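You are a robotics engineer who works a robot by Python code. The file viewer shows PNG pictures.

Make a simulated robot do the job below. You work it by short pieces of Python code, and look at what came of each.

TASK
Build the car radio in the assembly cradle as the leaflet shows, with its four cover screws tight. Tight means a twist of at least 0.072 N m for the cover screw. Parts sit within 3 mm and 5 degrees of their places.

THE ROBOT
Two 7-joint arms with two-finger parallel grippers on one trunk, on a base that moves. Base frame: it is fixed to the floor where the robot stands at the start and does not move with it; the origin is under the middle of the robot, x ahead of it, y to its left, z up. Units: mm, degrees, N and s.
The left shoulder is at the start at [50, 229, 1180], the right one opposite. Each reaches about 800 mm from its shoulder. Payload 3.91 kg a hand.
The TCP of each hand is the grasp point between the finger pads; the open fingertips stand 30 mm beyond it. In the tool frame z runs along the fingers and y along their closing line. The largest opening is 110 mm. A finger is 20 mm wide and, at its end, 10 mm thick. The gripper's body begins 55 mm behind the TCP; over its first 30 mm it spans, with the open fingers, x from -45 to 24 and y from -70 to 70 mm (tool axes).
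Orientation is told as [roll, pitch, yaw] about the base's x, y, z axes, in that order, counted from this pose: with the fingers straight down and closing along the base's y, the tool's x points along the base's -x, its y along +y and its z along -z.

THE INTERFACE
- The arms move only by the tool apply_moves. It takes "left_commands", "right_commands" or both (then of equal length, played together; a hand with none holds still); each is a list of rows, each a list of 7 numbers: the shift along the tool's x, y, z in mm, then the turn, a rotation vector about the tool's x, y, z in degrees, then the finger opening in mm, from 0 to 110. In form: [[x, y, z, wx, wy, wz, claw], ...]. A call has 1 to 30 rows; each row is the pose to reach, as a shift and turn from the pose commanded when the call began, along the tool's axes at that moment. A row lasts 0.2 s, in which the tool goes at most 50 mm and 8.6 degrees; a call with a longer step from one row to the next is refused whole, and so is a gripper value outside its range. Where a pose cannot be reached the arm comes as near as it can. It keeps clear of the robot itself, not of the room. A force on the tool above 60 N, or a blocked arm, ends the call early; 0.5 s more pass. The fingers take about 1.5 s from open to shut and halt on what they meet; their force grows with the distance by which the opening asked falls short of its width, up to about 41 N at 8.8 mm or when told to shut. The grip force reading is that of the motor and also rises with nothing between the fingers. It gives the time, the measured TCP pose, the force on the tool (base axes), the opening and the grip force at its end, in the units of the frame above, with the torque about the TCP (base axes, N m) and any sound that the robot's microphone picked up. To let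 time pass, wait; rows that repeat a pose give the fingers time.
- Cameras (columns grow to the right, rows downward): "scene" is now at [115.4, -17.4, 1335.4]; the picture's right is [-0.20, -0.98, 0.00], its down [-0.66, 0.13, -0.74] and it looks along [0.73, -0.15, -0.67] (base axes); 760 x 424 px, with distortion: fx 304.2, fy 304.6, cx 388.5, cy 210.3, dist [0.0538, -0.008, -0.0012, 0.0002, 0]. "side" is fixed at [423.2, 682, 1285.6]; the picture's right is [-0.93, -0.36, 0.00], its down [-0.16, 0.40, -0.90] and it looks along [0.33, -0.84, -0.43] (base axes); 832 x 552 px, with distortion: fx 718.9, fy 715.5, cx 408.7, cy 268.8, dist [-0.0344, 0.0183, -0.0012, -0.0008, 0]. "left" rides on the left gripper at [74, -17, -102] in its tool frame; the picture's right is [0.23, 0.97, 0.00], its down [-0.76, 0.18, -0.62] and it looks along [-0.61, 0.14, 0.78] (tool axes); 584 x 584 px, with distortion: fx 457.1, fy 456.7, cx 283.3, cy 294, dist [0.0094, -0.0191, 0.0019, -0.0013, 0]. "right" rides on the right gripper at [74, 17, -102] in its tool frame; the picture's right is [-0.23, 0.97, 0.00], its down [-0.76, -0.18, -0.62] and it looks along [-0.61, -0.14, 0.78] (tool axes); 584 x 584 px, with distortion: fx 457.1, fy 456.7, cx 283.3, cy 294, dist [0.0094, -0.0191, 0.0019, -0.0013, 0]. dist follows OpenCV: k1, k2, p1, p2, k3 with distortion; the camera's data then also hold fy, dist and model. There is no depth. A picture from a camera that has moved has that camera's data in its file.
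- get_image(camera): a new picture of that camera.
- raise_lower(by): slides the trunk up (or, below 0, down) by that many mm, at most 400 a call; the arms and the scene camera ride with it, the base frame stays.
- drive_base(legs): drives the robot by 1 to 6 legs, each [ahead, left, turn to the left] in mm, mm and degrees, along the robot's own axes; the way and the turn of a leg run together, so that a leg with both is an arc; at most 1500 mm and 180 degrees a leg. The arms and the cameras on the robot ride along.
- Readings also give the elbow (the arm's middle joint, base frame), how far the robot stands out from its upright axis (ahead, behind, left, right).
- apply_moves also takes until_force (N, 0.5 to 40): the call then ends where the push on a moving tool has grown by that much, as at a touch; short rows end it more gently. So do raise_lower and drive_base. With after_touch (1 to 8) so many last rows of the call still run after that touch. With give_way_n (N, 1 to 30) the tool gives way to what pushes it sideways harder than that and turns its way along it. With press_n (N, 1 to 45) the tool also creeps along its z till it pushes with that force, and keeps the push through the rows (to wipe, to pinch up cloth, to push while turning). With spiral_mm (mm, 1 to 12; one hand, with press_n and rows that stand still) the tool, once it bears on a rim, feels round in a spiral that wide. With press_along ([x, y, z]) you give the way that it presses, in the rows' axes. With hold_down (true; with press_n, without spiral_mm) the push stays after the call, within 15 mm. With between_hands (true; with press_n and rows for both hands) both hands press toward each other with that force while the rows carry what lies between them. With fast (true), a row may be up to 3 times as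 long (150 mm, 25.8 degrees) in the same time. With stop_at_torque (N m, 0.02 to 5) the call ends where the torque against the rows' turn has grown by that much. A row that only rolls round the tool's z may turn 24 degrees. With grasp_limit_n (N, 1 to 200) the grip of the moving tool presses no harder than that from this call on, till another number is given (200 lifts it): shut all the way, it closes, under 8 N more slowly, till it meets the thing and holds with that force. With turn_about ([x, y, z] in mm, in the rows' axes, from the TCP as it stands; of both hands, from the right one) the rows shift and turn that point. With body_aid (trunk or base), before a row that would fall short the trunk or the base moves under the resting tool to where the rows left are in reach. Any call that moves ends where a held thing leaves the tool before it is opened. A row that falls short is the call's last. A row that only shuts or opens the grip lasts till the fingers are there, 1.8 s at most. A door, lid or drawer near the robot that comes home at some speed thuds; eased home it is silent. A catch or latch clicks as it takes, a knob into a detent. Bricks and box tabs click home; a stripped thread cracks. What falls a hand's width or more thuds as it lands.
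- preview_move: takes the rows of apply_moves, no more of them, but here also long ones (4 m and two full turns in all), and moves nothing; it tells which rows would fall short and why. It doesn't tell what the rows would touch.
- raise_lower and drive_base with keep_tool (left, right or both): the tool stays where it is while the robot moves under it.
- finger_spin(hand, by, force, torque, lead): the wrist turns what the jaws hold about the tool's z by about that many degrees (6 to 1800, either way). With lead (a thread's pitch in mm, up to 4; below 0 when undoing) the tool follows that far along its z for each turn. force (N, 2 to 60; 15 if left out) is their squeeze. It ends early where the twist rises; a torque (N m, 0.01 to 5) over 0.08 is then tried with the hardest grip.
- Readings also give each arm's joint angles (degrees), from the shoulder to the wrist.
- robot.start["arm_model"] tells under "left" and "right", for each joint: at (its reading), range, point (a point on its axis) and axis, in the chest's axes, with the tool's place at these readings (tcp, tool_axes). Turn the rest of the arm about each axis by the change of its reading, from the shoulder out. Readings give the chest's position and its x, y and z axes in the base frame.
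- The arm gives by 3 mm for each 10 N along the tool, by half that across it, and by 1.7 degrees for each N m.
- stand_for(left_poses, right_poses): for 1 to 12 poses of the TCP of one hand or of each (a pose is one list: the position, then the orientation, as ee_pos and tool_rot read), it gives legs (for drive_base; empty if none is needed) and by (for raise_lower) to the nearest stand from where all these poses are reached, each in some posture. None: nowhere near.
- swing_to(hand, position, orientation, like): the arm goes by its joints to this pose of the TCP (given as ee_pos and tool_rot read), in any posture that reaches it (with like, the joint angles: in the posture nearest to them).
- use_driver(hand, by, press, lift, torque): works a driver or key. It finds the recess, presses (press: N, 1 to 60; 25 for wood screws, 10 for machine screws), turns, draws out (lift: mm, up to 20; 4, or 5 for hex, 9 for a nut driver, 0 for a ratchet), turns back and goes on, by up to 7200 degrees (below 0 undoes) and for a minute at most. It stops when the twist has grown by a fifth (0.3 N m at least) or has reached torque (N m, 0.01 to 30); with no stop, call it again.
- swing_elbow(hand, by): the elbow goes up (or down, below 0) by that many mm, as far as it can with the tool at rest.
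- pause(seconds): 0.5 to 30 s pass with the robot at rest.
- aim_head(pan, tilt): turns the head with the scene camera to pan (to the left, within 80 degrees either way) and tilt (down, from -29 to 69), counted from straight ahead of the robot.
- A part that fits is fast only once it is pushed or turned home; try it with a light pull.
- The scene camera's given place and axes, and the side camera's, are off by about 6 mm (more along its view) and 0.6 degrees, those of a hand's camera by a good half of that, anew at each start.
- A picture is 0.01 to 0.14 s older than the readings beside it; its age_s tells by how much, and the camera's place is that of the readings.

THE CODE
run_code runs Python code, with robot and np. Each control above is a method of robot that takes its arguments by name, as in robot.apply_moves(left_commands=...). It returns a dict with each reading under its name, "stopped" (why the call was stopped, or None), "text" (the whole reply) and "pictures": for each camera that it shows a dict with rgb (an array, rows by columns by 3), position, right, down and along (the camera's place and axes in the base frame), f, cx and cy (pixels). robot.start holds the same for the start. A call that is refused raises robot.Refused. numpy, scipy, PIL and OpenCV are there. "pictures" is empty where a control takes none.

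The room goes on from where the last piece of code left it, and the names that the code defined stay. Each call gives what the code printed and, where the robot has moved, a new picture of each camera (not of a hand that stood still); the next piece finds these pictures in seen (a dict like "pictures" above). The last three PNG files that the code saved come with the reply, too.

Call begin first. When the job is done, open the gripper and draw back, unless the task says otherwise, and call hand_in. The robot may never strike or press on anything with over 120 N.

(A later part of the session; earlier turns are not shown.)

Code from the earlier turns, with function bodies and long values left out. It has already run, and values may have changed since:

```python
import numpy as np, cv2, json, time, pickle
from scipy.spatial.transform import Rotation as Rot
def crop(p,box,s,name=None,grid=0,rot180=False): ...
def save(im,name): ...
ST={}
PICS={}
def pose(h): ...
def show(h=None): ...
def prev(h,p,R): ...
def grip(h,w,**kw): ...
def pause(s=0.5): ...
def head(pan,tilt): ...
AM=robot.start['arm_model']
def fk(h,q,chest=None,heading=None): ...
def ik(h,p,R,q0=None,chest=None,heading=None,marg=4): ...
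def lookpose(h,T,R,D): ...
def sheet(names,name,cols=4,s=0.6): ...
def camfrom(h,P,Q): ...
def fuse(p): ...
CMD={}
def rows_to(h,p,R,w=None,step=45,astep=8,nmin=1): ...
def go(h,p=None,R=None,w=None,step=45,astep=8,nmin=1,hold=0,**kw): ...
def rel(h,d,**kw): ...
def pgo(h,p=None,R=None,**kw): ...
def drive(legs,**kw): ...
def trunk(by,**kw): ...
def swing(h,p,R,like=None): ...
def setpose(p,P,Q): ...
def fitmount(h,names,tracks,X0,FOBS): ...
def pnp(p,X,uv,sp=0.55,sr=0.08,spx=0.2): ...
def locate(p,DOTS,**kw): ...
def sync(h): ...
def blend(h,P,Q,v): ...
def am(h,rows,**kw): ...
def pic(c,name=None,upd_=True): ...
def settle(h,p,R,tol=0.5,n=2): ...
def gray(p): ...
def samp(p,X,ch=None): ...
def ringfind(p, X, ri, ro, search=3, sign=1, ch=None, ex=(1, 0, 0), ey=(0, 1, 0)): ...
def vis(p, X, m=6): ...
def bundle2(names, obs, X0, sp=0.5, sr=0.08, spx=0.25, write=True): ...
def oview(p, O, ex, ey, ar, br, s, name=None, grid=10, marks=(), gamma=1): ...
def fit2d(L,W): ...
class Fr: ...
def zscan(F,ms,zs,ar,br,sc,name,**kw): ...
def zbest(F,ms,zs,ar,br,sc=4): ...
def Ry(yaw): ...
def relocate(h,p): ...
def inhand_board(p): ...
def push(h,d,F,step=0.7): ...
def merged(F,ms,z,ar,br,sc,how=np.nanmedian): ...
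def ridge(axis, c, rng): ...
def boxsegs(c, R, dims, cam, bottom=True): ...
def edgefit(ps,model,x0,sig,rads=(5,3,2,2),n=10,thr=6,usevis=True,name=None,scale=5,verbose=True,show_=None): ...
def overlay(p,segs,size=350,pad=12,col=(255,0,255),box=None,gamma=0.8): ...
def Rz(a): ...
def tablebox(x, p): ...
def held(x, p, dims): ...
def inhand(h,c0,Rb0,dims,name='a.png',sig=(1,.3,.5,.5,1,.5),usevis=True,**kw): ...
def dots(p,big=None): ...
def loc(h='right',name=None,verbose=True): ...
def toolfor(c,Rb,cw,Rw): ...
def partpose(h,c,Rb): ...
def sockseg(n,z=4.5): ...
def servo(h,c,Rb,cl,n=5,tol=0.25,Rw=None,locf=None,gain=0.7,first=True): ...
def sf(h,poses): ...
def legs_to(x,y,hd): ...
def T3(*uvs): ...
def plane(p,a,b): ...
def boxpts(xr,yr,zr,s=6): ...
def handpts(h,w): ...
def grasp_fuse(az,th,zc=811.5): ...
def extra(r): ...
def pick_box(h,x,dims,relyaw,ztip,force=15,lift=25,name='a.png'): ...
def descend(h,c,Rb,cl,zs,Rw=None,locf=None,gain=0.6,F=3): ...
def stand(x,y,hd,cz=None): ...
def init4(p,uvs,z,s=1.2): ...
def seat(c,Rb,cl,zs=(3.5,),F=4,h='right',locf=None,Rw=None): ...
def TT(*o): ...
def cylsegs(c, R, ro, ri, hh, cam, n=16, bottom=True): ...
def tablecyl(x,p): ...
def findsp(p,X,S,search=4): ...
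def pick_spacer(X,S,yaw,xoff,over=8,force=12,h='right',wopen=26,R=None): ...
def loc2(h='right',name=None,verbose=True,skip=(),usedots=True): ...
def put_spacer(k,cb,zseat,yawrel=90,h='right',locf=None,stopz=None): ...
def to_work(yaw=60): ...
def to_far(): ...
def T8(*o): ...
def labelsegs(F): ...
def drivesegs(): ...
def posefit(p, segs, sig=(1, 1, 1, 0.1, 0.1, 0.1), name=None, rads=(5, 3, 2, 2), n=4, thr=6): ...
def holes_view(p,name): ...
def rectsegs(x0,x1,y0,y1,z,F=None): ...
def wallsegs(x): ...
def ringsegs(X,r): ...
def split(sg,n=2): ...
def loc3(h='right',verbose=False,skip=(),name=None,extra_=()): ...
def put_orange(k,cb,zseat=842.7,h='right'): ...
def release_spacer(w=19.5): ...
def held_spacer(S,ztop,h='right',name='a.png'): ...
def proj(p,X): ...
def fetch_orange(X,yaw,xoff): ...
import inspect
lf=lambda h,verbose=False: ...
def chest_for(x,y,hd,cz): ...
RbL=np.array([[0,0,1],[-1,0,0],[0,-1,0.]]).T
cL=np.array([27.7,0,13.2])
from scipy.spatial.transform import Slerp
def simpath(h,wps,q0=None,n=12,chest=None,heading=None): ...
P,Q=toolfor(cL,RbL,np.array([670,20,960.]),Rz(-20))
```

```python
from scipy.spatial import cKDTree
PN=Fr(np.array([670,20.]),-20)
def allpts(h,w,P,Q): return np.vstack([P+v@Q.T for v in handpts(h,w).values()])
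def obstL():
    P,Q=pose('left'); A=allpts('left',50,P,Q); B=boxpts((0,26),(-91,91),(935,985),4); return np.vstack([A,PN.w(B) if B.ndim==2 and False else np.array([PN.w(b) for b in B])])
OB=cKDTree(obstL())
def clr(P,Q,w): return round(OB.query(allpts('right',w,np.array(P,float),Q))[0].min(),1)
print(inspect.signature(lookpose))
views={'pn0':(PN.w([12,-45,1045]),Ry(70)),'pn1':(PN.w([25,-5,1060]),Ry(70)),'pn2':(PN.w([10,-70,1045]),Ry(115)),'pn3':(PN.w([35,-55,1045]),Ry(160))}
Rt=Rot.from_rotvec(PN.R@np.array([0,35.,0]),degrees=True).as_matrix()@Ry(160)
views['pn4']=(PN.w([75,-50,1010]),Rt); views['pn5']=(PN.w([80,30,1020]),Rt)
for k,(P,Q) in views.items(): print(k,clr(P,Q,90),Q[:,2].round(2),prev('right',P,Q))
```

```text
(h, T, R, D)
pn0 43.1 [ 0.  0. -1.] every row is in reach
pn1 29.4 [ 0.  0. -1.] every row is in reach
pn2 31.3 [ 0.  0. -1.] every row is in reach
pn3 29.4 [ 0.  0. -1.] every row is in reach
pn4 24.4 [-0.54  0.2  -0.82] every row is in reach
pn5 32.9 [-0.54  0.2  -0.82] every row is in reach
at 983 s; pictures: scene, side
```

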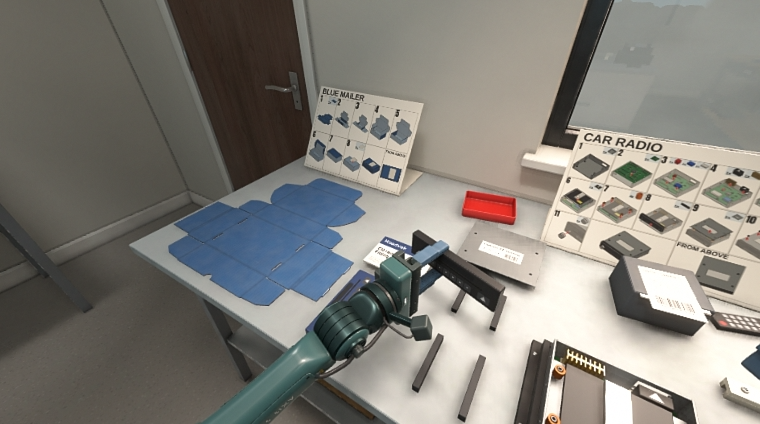

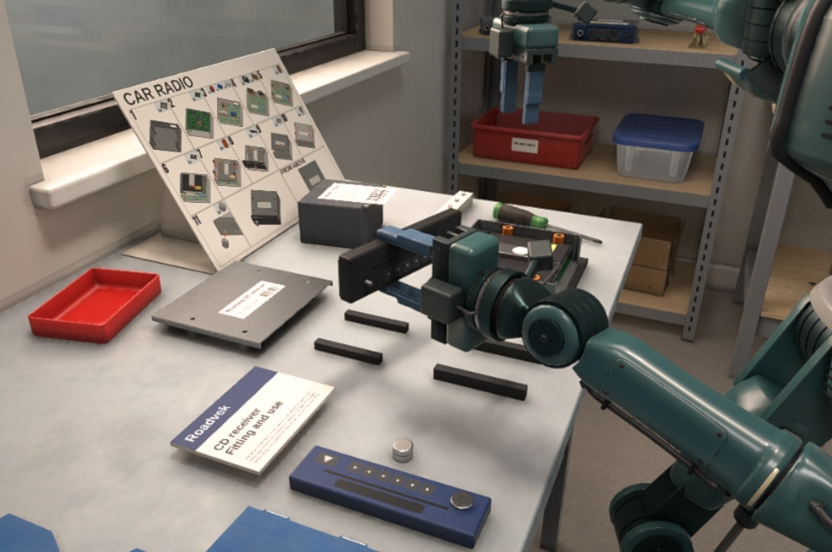

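```python
pgo('right',PN.w([12,-90,1075]),Ry(70),w=90)
for k in ['pn0','pn1','pn2','pn3','pn4','pn5']:
    P,Q=views[k]; pgo('right',P,Q,step=25,hold=2); pause(.5); pic('right',k); print(k,ST['left_ee_pos'],ST['chest position'])
sheet(['pn0','pn1','pn2','pn3','pn4','pn5'],'a.png',cols=3,s=0.9); show('right')
```

```text
pn0 [668.2, 51.9, 959.2] [185.2, -114.1, 1184.2]
pn1 [668.2, 51.9, 959.2] [185.2, -114.1, 1184.2]
pn2 [668.2, 51.9, 959.2] [186.0, -113.1, 1181.6]
pn3 [668.2, 51.9, 959.2] [186.0, -113.0, 1181.6]
pn4 [668.2, 52.0, 959.2] [186.0, -113.0, 1181.6]
pn5 [668.2, 51.9, 959.2] [186.0, -113.1, 1181.6]
right pos [754.7, 18.0, 1020.2] rot [0.2, -35.0, 159.6] F [-0.3, 0.3, 0.4] T [-0.01, -0.01, 0.0] w 90.0 gf 0.2 q [87.1, 3.2, -74.0, 17.6, 104.7, -110.1, -116.9]
at 997 s; pictures: scene, right, side, a.png
```

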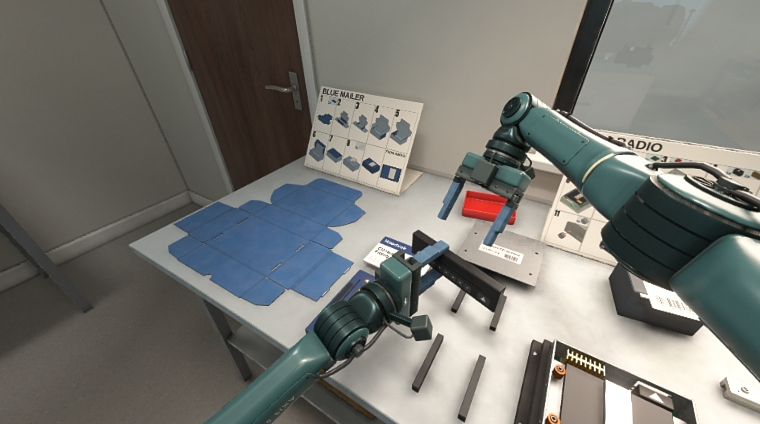

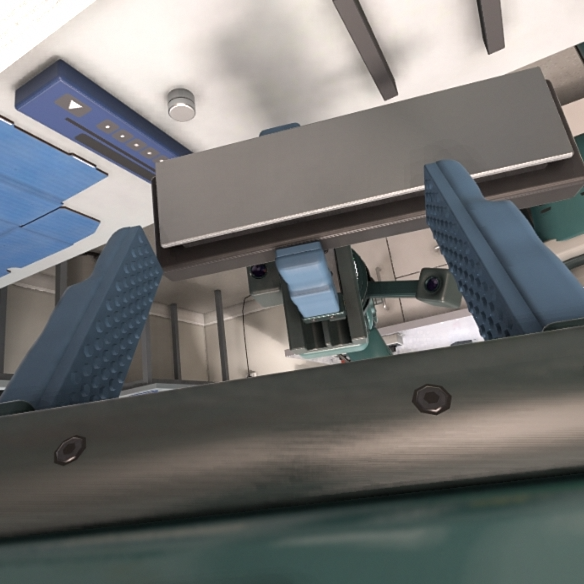

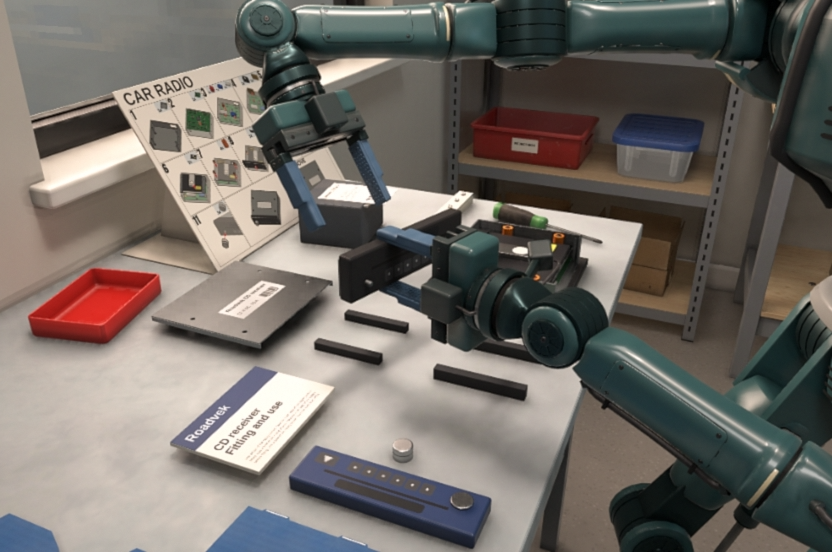

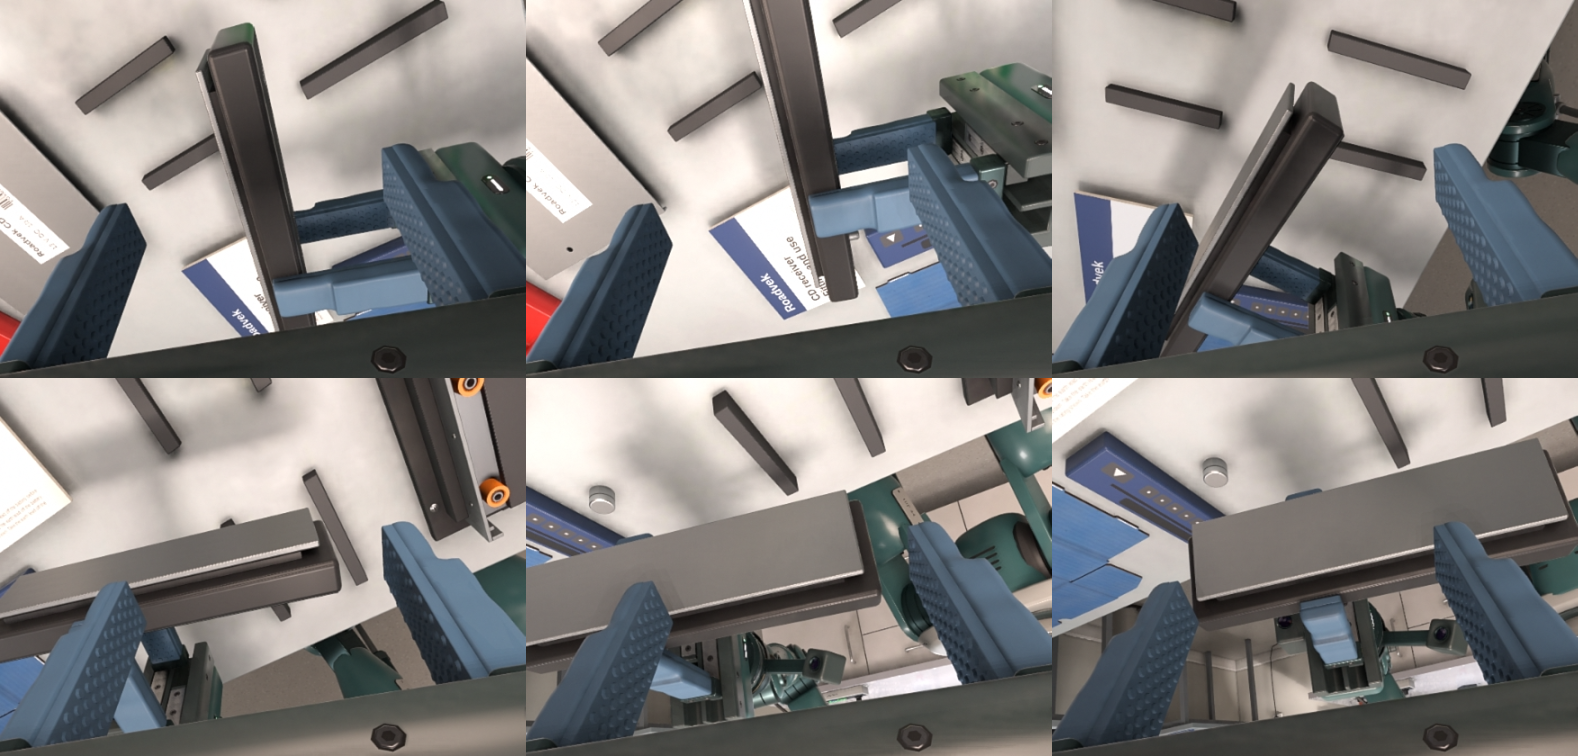

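```python
pgo('right',PN.w([35,-55,1060]),Ry(130),step=25); pgo('right',PN.w([12,-60,1060]),Ry(70),step=25)
def cr(n,box,s): return np.array(crop(PICS[n],box,s,grid=10))
A=[cr('pn0',(200,15,300,125),6),cr('pn2',(230,80,330,190),6)]
B=[cr('pn3',(290,135,390,245),6),cr('pn4',(305,120,405,260),6)[:660]]
save(np.vstack([np.hstack(A),np.hstack(B)]),'a.png')
save(np.hstack([cr('pn5',(130,150,230,290),6),cr('pn5',(484,55,584,195),6)]),'b.png')
```

```text
at 1001 s; pictures: scene, right, side, a.png, b.png
```

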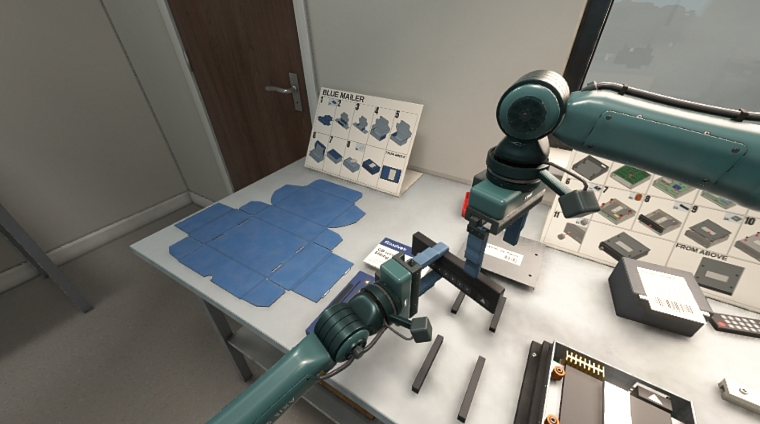

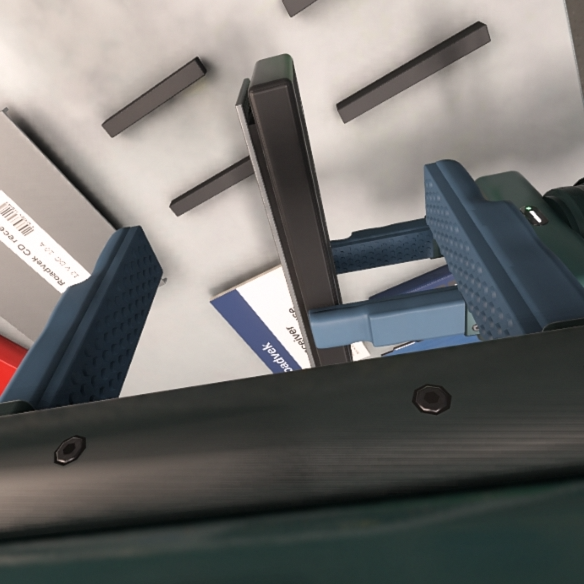

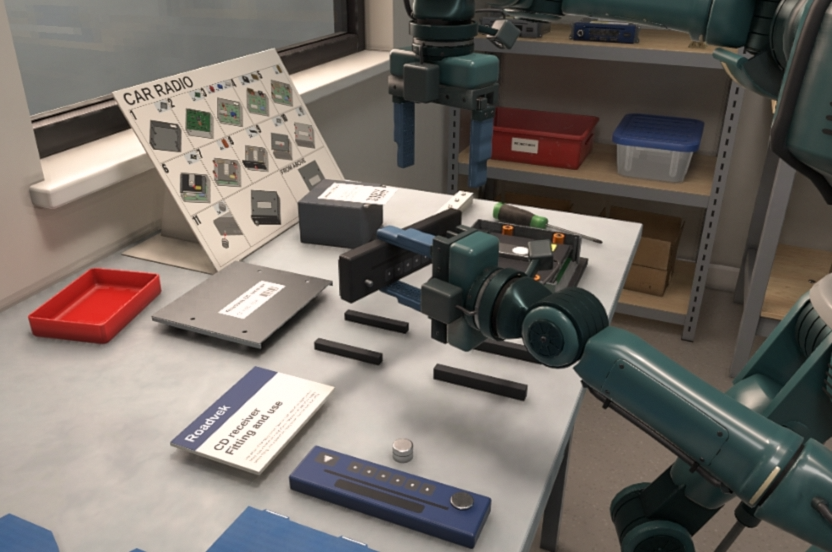

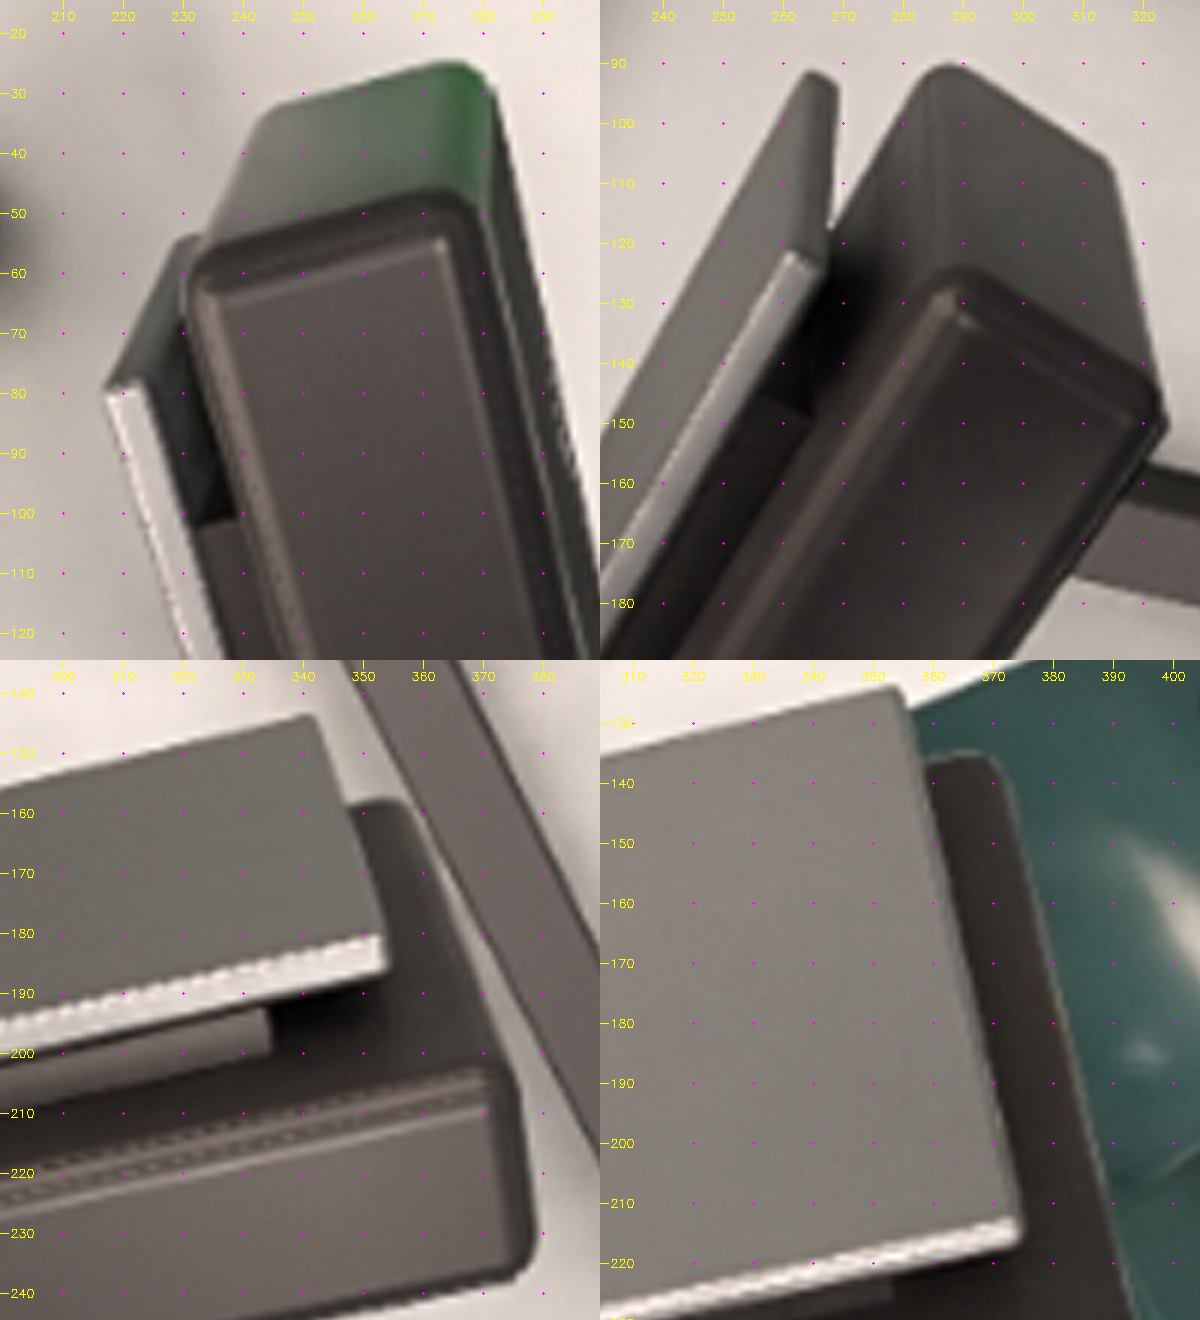

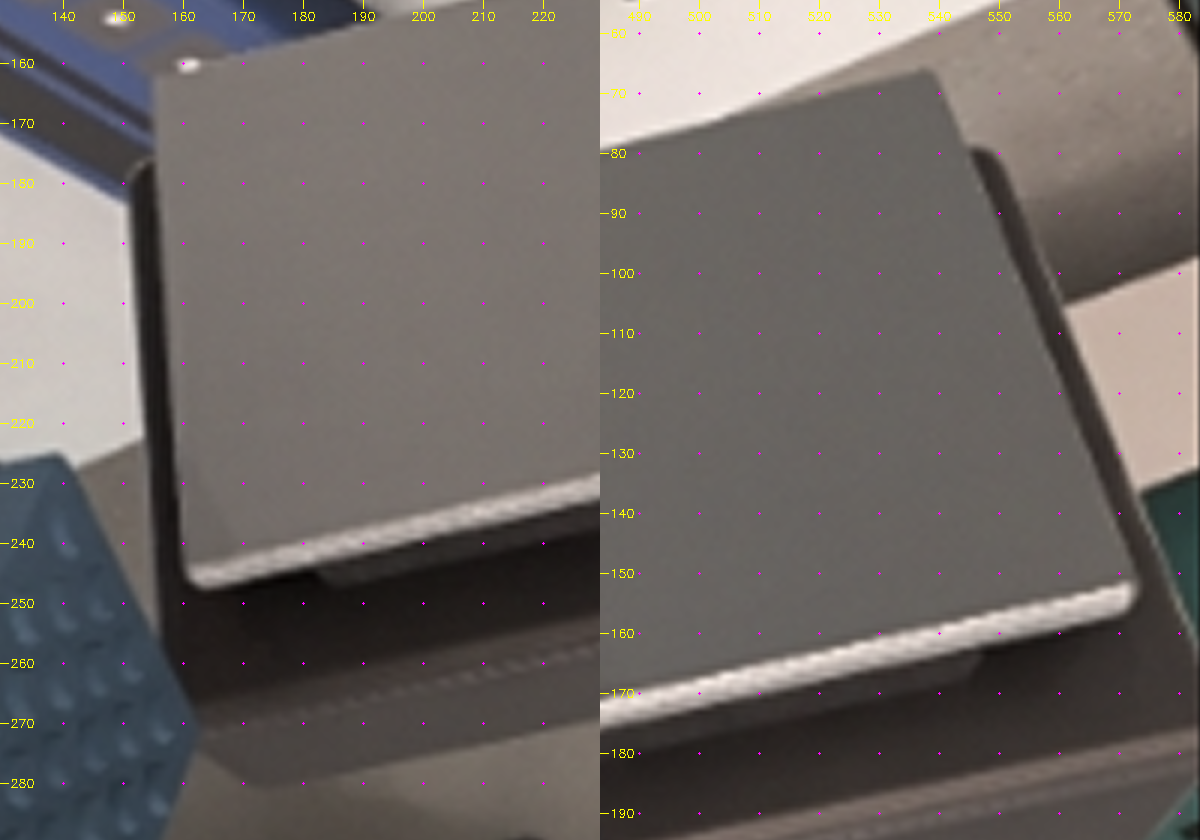

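```python
from scipy.optimize import least_squares
obs=[('pn0','tb-',(217,79.3)),('pn0','tf-',(223.5,77.8)),('pn0','bb-',(229.5,54)),
('pn2','tb-',(260.8,120.7)),('pn2','tf-',(266.5,124.5)),('pn2','bb-',(264.3,90.7)),('pn2','bf-',(269.3,93.5)),
('pn3','tb-',(352.8,179.7)),('pn3','tf-',(354.3,185.8)),('pn3','bb-',(341.6,143.2)),
('pn4','tb-',(373.7,211.7)),('pn4','tf-',(374.7,216.6)),('pn4','bb-',(353.8,123.4)),
('pn5','tb-',(572,150.8)),('pn5','tf-',(572.7,156)),('pn5','bb-',(539,65.8)),('pn5','tb+',(160.3,244.5)),('pn5','tf+',(162.5,248.3)),('pn5','bb+',(154.8,162)),
('pn3','n-',(334.6,199.8)),('pn2','n-',(264.7,149.3)),('pn4','n-',(353,226)),('pn5','n-',(546,168)),('pn5','n+',(184.5,247.5))]
nm=['pn0','pn2','pn3','pn4','pn5']
def pt(g,k):
    th,hw,hh,nx,ny,nz=g; s=-1 if k[-1]=='-' else 1
    if k[0]=='n': return np.array([-nx,s*ny,nz])
    return np.array([0 if k[1]=='b' else -th,s*hw,hh if k[0]=='t' else -hh])
def camx(n,e): p=PICS[n]; return camfrom('right',p['tcp']+e[:3],Rot.from_rotvec(e[3:],degrees=True).as_matrix()@p['R'])
def f(x):
    c=PN.w(x[:3]); R=PN.R@Rot.from_rotvec(x[3:6],degrees=True).as_matrix(); E=x[12:].reshape(-1,6); C={n:camx(n,e) for n,e in zip(nm,E)}
    return np.r_[np.concatenate([(proj(C[n],c+R@pt(x[6:12],k))-uv)/0.4 for n,k,uv in obs]),(E/[.6,.6,.6,.1,.1,.1]).ravel()]
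s=least_squares(f,np.r_[25,0,959,0,0,0,2,85,22,7,76,20,np.zeros(30)]); x=s.x; print(x[:12].round(2),np.sqrt(np.mean(s.fun[:48]**2))*.4); print(x[12:].reshape(-1,6).round(2))
cT=PN.w(x[:3]); RT=PN.R@Rot.from_rotvec(x[3:6],degrees=True).as_matrix()
PC={n:setpose(PICS[n],PICS[n]['tcp']+e[:3],Rot.from_rotvec(e[3:],degrees=True).as_matrix()@PICS[n]['R']) for n,e in zip(nm,x[12:].reshape(-1,6))}
def bsegs(c,R,xr,yr,zr,p): return boxsegs(c+R@np.array([np.mean(xr),np.mean(yr),zr[0]]),R,[xr[1]-xr[0],yr[1]-yr[0],zr[1]-zr[0]],p)
ims=[]
for n in ['pn0','pn2','pn3','pn4']:
    p=PC[n]; sg=bsegs(cT,RT,(-x[6],0),(-x[7],x[7]),(-x[8],x[8]),p)+bsegs(cT,RT,(-25,-7),(-91,91),(-25,25),p)
    u=proj(p,cT+RT@[-10,-80,0]).astype(int); ims.append(overlay(p,sg,size=600,box=(u[0]-60,max(u[1]-70,0),u[0]+60,max(u[1]-70,0)+140)))
print([np.array(i).shape for i in ims]); save(np.vstack([np.hstack(ims[:2]),np.hstack(ims[2:])]),'a.png')
```

```text
[ 25.24   3.47 954.3    0.72   0.57   0.51   2.56  85.24  21.13   6.58  76.72  21.84] 0.5493961013252684
[[ 0.09  0.36 -0.03  0.06 -0.03  0.  ]
 [ 0.34 -0.19 -0.05  0.01  0.05 -0.01]
 [-0.34 -0.32 -0.04  0.01  0.01  0.01]
 [-0.09 -0.56 -0.21 -0.02 -0.02  0.02]
 [ 0.    0.7   0.33 -0.08 -0.01 -0.03]]
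[(700, 600, 3), (700, 600, 3), (700, 600, 3), (700, 600, 3)]
at 1001 s; pictures: a.png
```

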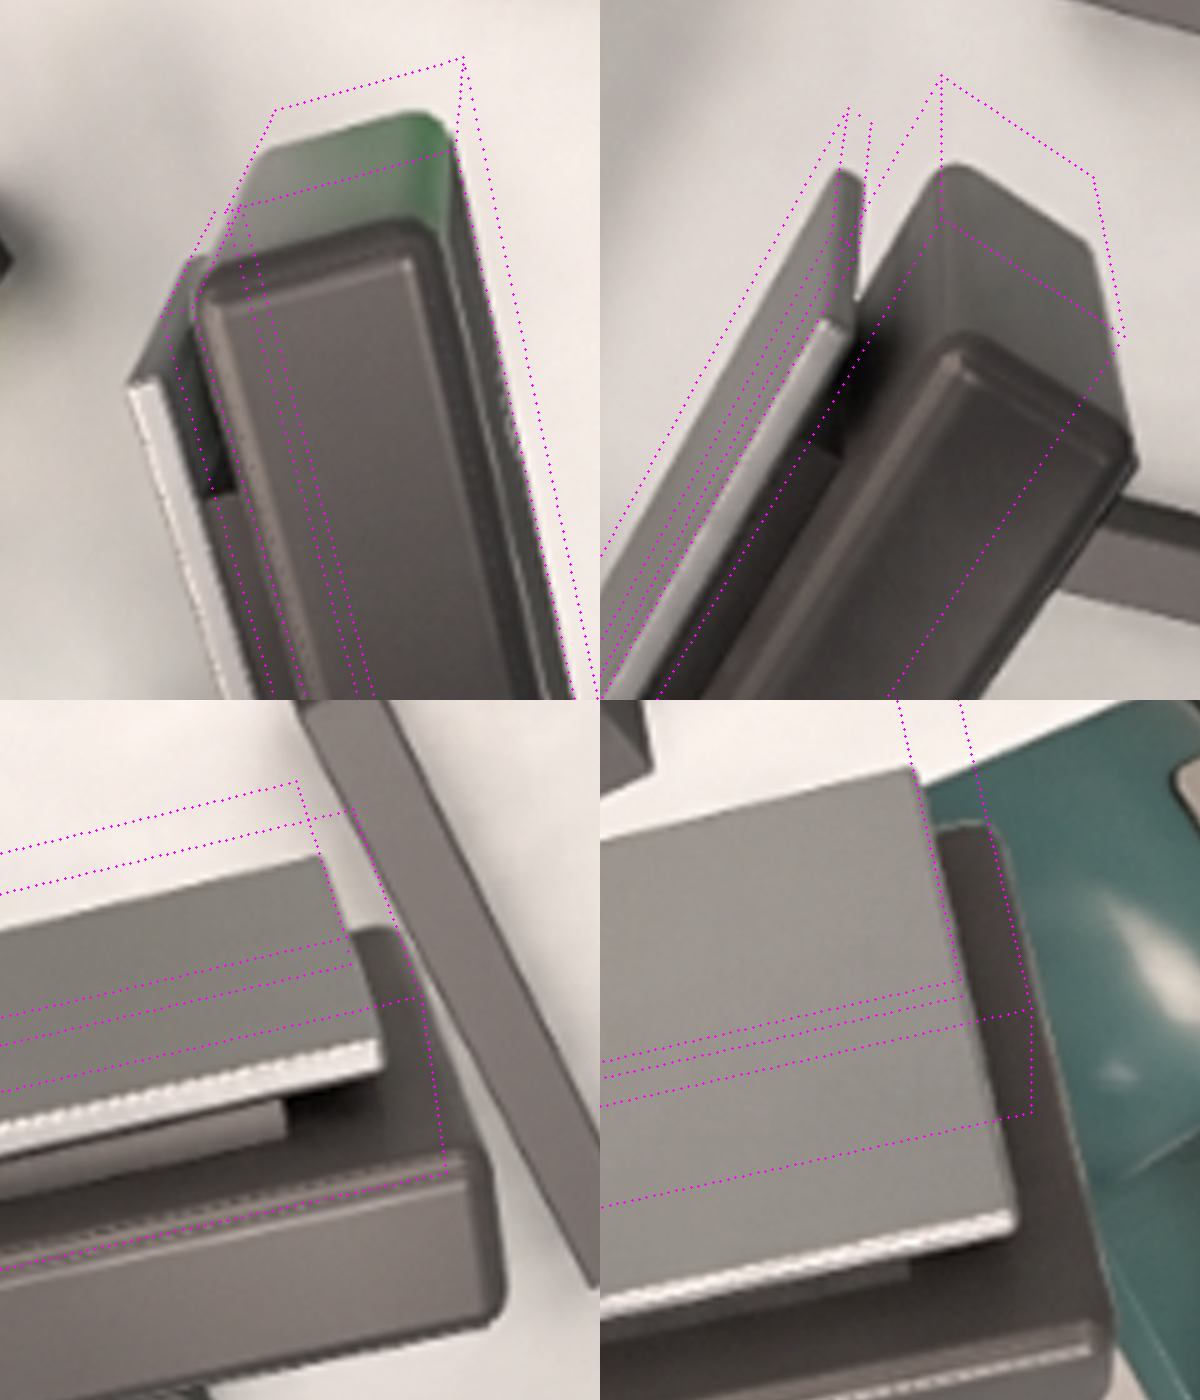

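```python
def bsegs(c,R,xr,yr,zr,p): return boxsegs(c+R@np.array([np.mean(xr),np.mean(yr),np.mean(zr)]),R,[xr[1]-xr[0],yr[1]-yr[0],zr[1]-zr[0]],p)
def rbox(c,R,xr,yr,zr,r,p,trim=3):
    # silhouette lines of a box with edges rounded by r
    C=R.T@(np.array(p['position'])-c); B=[xr,yr,zr]; out=[]
    for a in range(3):
        b,d=[i for i in range(3) if i!=a]
        for sb in (0,1):
            for sd in (0,1):
                m=np.array([B[b][sb]+(r if sb==0 else -r),B[d][sd]+(r if sd==0 else -r)]); v=C[[b,d]]-m; L=np.linalg.norm(v); u=v/L; n0=np.array([2*sb-1,2*sd-1]); got=None
                for sgn in (1,-1):
                    n=u*(r/L)+sgn*np.array([-u[1],u[0]])*np.sqrt(max(1-(r/L)**2,0))
                    if np.all(n*n0>=0): got=n
                ok=got is not None; q=m+r*(got if ok else n0/np.sqrt(2))
                A=np.zeros(3); A[b],A[d]=q; E=A.copy(); A[a]=B[a][0]+trim; E[a]=B[a][1]-trim
                out.append((c+R@A,c+R@E,ok))
    return out
G=dict(th=2.56,hw=85.24,hh=21.13,x0=-24.8,x1=-6.6,bw=91,z0=-20.5,z1=29.5,r=2)
def pansegs(c,R,p,G=G,tongue=True):
    return (bsegs(c,R,(-G['th'],0),(-G['hw'],G['hw']),(-G['hh'],G['hh']),p) if tongue else [])+rbox(c,R,(G['x0'],G['x1']),(-G['bw'],G['bw']),(G['z0'],G['z1']),G['r'],p)
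def quad(names,name,G=G):
    ims=[]
    for n in names:
        p=PC[n]; u=proj(p,cT+RT@[-10,-80,0]).astype(int); ims.append(overlay(p,pansegs(cT,RT,p,G),size=600,box=(u[0]-60,max(u[1]-60,0),u[0]+60,max(u[1]-60,0)+140)))
    save(np.vstack([np.hstack(ims[:2]),np.hstack(ims[2:])]),name)
quad(['pn0','pn2','pn3','pn4'],'a.png')
```

```text
at 1001 s; pictures: a.png
```

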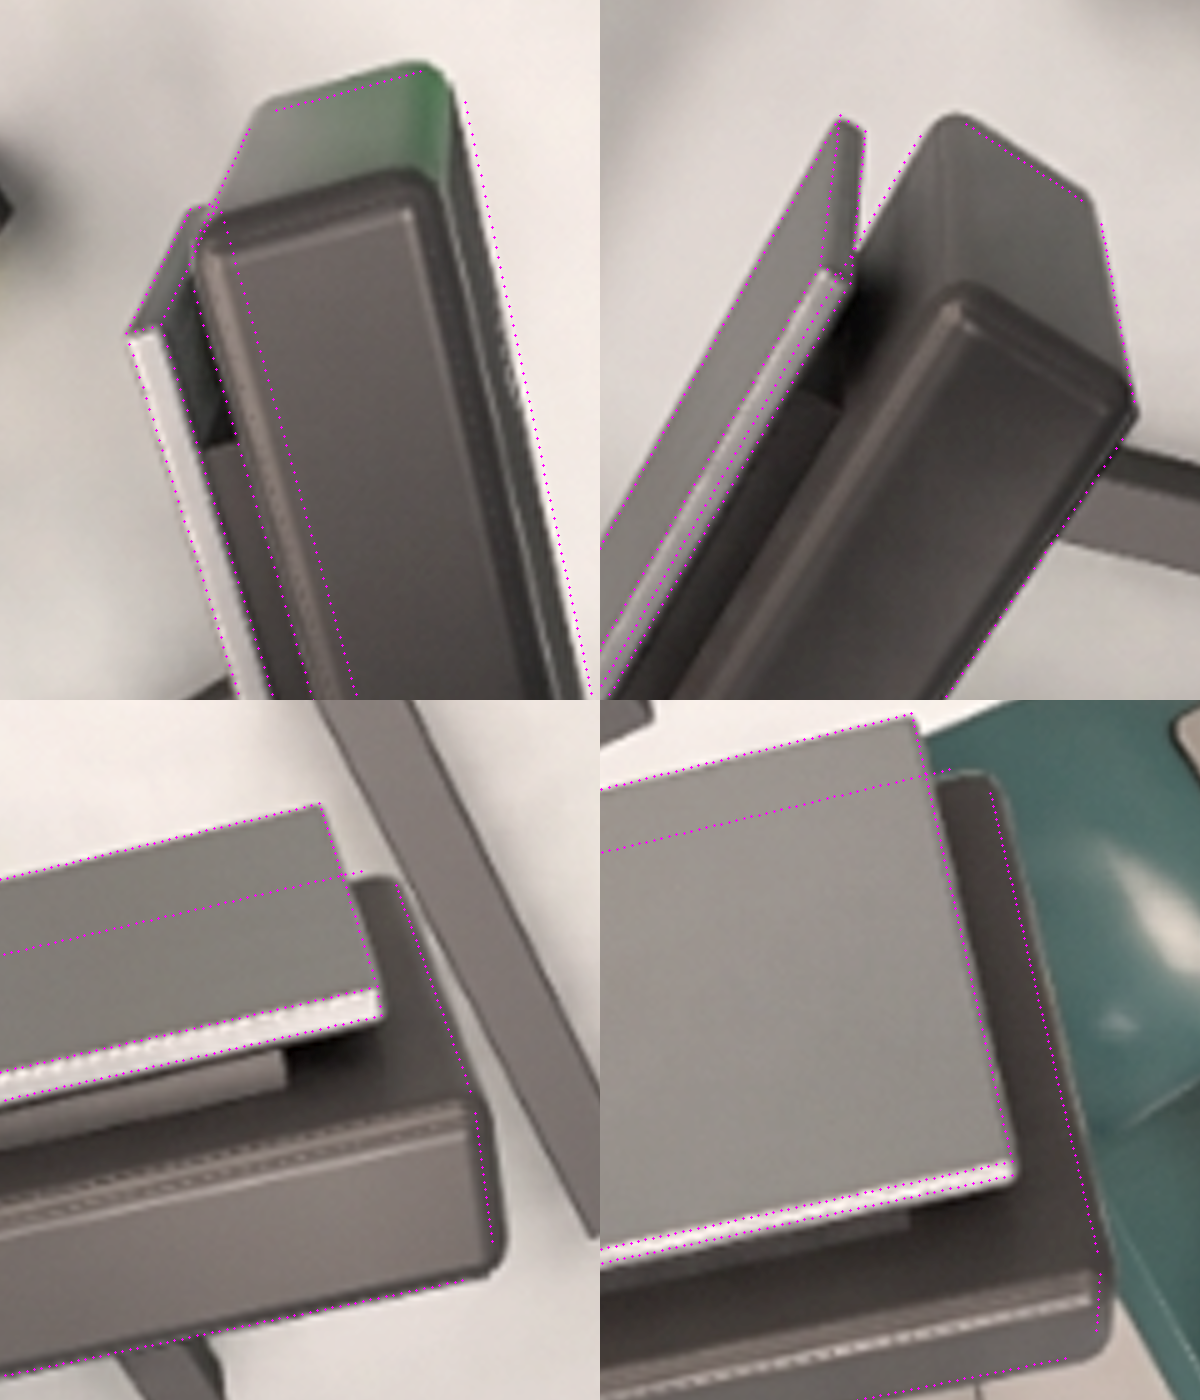

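```python
def hit(o,X,c,R,lo,hi):
    a=R.T@(X-c); d=R.T@(o-X); d=np.where(np.abs(d)<1e-9,1e-9,d); t0=(np.array(lo)-a)/d; t1=(np.array(hi)-a)/d
    tn=np.minimum(t0,t1).max(); tf=np.maximum(t0,t1).min(); return tn<tf and tf>0 and tn<1
def split(segs,L=18):
    out=[]
    for a,b,ok in segs:
        n=max(1,int(round(np.linalg.norm(b-a)/L)))
        out+=[(a+(b-a)*i/n,a+(b-a)*(i+1)/n,ok) for i in range(n)]
    return out
def splitn(segs,ns):
    out=[]
    for (a,b,ok),n in zip(segs,ns): out+=[(a+(b-a)*i/n,a+(b-a)*(i+1)/n,ok) for i in range(n)]
    return out
def pansegs(c,R,p,G=G,occ=()):
    o=np.array(p['position']); T=bsegs(c,R,(-G['th'],0),(-G['hw'],G['hw']),(-G['hh'],G['hh']),p); B=rbox(c,R,(G['x0'],G['x1']),(-G['bw'],G['bw']),(G['z0'],G['z1']),G['r'],p)
    bt=(c,R,(-G['th']-.3,-G['hw']-.5,-G['hh']-.5),(.3,G['hw']+.5,G['hh']+.5)); bb=(c,R,(G['x0'],-G['bw'],G['z0']),(G['x1'],G['bw'],G['z1'])); bn=(c,R,(-7,-77,-21),(-G['th']-.3,77,20.5))
    nn=lambda S:[8 if np.linalg.norm(a-b)>100 else (2 if np.linalg.norm(a-b)>30 else 1) for a,b,ok in S]
    out=[]
    for S,oc in((T,[bb,bn]),(B,[bt,bn])):
        for a,b,ok in splitn(S,nn(S)):
            out.append((a,b,bool(ok) and not any(hit(o,m,*q) for q in list(oc)+list(occ) for m in (a*.8+b*.2,a*.2+b*.8))))
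    return out
nm=['pn0','pn1','pn2','pn3','pn4','pn5']; PC['pn1']=PICS['pn1']
for i,n in enumerate(nm): PC[n]['idx']=i
keys=['th','hw','hh','x0','x1','bw','z0','z1']
occL=[(cT,RT,(-90,8,29),(-5,42,52)),(cT,RT,(-90,8,-45),(-5,42,-20))]
def mod(x,p):
    e=x[14+6*p['idx']:20+6*p['idx']]; Rr=Rot.from_rotvec(e[3:],degrees=True).as_matrix()
    c=cT+x[:3]; R=RT@Rot.from_rotvec(x[3:6],degrees=True).as_matrix(); g=dict(zip(keys,x[6:14]),r=2)
    return pansegs(p['tcp']+e[:3]+Rr@(c-p['tcp']),Rr@R,p,g,occL)
import time; t=time.time()
x=edgefit([PC[n] for n in nm],mod,np.r_[np.zeros(6),[G[k] for k in keys],np.zeros(36)],np.r_[1,1,1,.5,.5,.5,[1.]*8,[.5,.5,.5,.08,.08,.08]*6],rads=(4,2.5,2),n=4,thr=8)
print(time.time()-t); G=dict(zip(keys,x[6:14].round(2)),r=2); print(G)
ims=[]
for n in ['pn0','pn2','pn3','pn4']:
    p=PC[n]; u=proj(p,cT+RT@[-10,-80,0]).astype(int); ims.append(overlay(p,mod(x,p),size=600,box=(u[0]-60,max(u[1]-60,0),u[0]+60,max(u[1]-60,0)+140)))
save(np.vstack([np.hstack(ims[:2]),np.hstack(ims[2:])]),'a.png')
cT2=cT+x[:3]; RT2=RT@Rot.from_rotvec(x[3:6],degrees=True).as_matrix(); print(PN.l(cT2),Rot.from_matrix(PN.R.T@RT2).as_euler('xyz',degrees=True))
```

```text
fit [  0.34  -0.31   0.47   0.06  -0.43  -0.07   2.62  85.21  20.99 -24.53  -7.01  91.45 -23.52  30.05   0.16   0.41   0.05  -0.05  -0.01  -0.03   0.19
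  -0.74   0.18  -0.03  -0.     0.01  -0.19   0.35  -0.1   -0.01  -0.02   0.    -0.31  -0.16   0.02   0.05   0.     0.11   0.5   -0.46   0.29   0.1
  -0.02  -0.    -0.16   0.19  -0.36  -0.02   0.04  -0.04] n 685 med px 0.24
151.7536644935608
{'th': np.float64(2.62), 'hw': np.float64(85.21), 'hh': np.float64(20.99), 'x0': np.float64(-24.53), 'x1': np.float64(-7.01), 'bw': np.float64(91.45), 'z0': np.float64(-23.52), 'z1': np.float64(30.05), 'r': 2}
[ 25.67   3.29 954.77] [0.79 0.14 0.44]
at 1001 s; pictures: a.png
```

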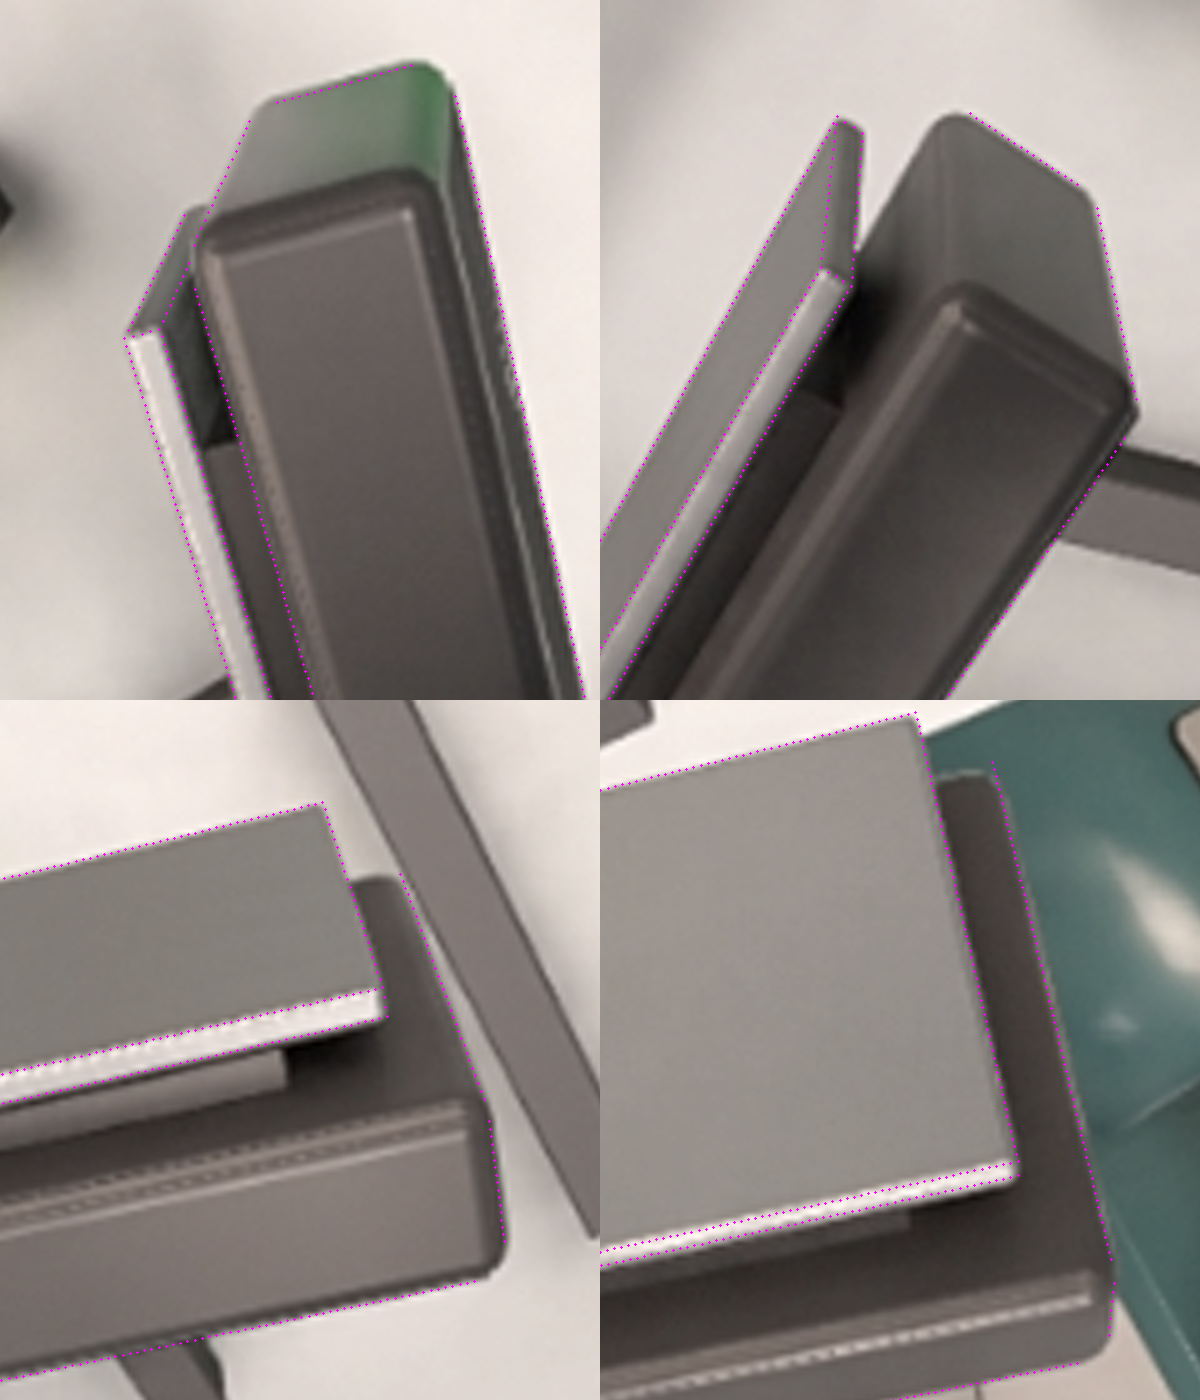

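```python
G.update(z0=-20.6,z1=30.0,th=2.55,x0=-24.7,x1=-7.0,bw=91.4,hw=85.2,hh=21.0)
def rigidfit(p,c,R,segs,sig,rads=(4,2.5,2),n=4,thr=8,name=None,verbose=False,box=(0,0,584,400),size=1168):
    S=[s for s in segs if s[2]]; A=np.array([R.T@(s[0]-c) for s in S]); B=np.array([R.T@(s[1]-c) for s in S])
    def mod(x,pp):
        Rr=R@Rot.from_rotvec(x[3:],degrees=True).as_matrix(); cc=c+R@x[:3]
        return [(a,b,True) for a,b in zip(cc+A@Rr.T,cc+B@Rr.T)]
    x=edgefit([p],mod,np.zeros(6),sig,rads=rads,n=n,thr=thr,verbose=verbose)
    if name: save(overlay(p,mod(x,p),size=size,box=box),name)
    return c+R@x[:3],R@Rot.from_rotvec(x[3:],degrees=True).as_matrix()
def fitpan(c,R,occ=(),sig=(1,1,1,.3,.3,.3),name=None,p=None):
    p=p or pic('right'); c,R=rigidfit(p,c,R,pansegs(c,R,p,G,occ),sig,name=name,verbose=True); return c,R,p
cT,RT=cT2,RT2
def gpose(dz): return cT+RT@np.array([-15.85,-42,52.6+dz]),RT@Ry(90)
grip('right',30); pgo('right',*gpose(25),step=15,hold=2)
t=time.time(); cT,RT,p=fitpan(cT,RT,occL,name='a.png'); print(time.time()-t)
print(RT.T@(CMD['right'][0]-cT),Rot.from_matrix(RT.T@CMD['right'][1]@Ry(90).T).as_euler('xyz',degrees=True)); show('right')
```

```text
fit [ 0.38 -0.39 -1.92 -0.81 -0.06 -0.12] n 100 med px 0.25
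3.0232319831848145
[-16.67 -42.07  79.05] [0.64 0.19 0.09]
right pos [666.0, -20.2, 1032.3] rot [0.3, -0.5, 70.4] F [0.4, -0.3, -0.2] T [0.01, 0.02, -0.01] w 29.7 gf 0.1 q [91.0, 29.1, -84.6, 93.1, 91.3, -95.3, 16.7]
at 1006 s; pictures: scene, right, side, a.png
```

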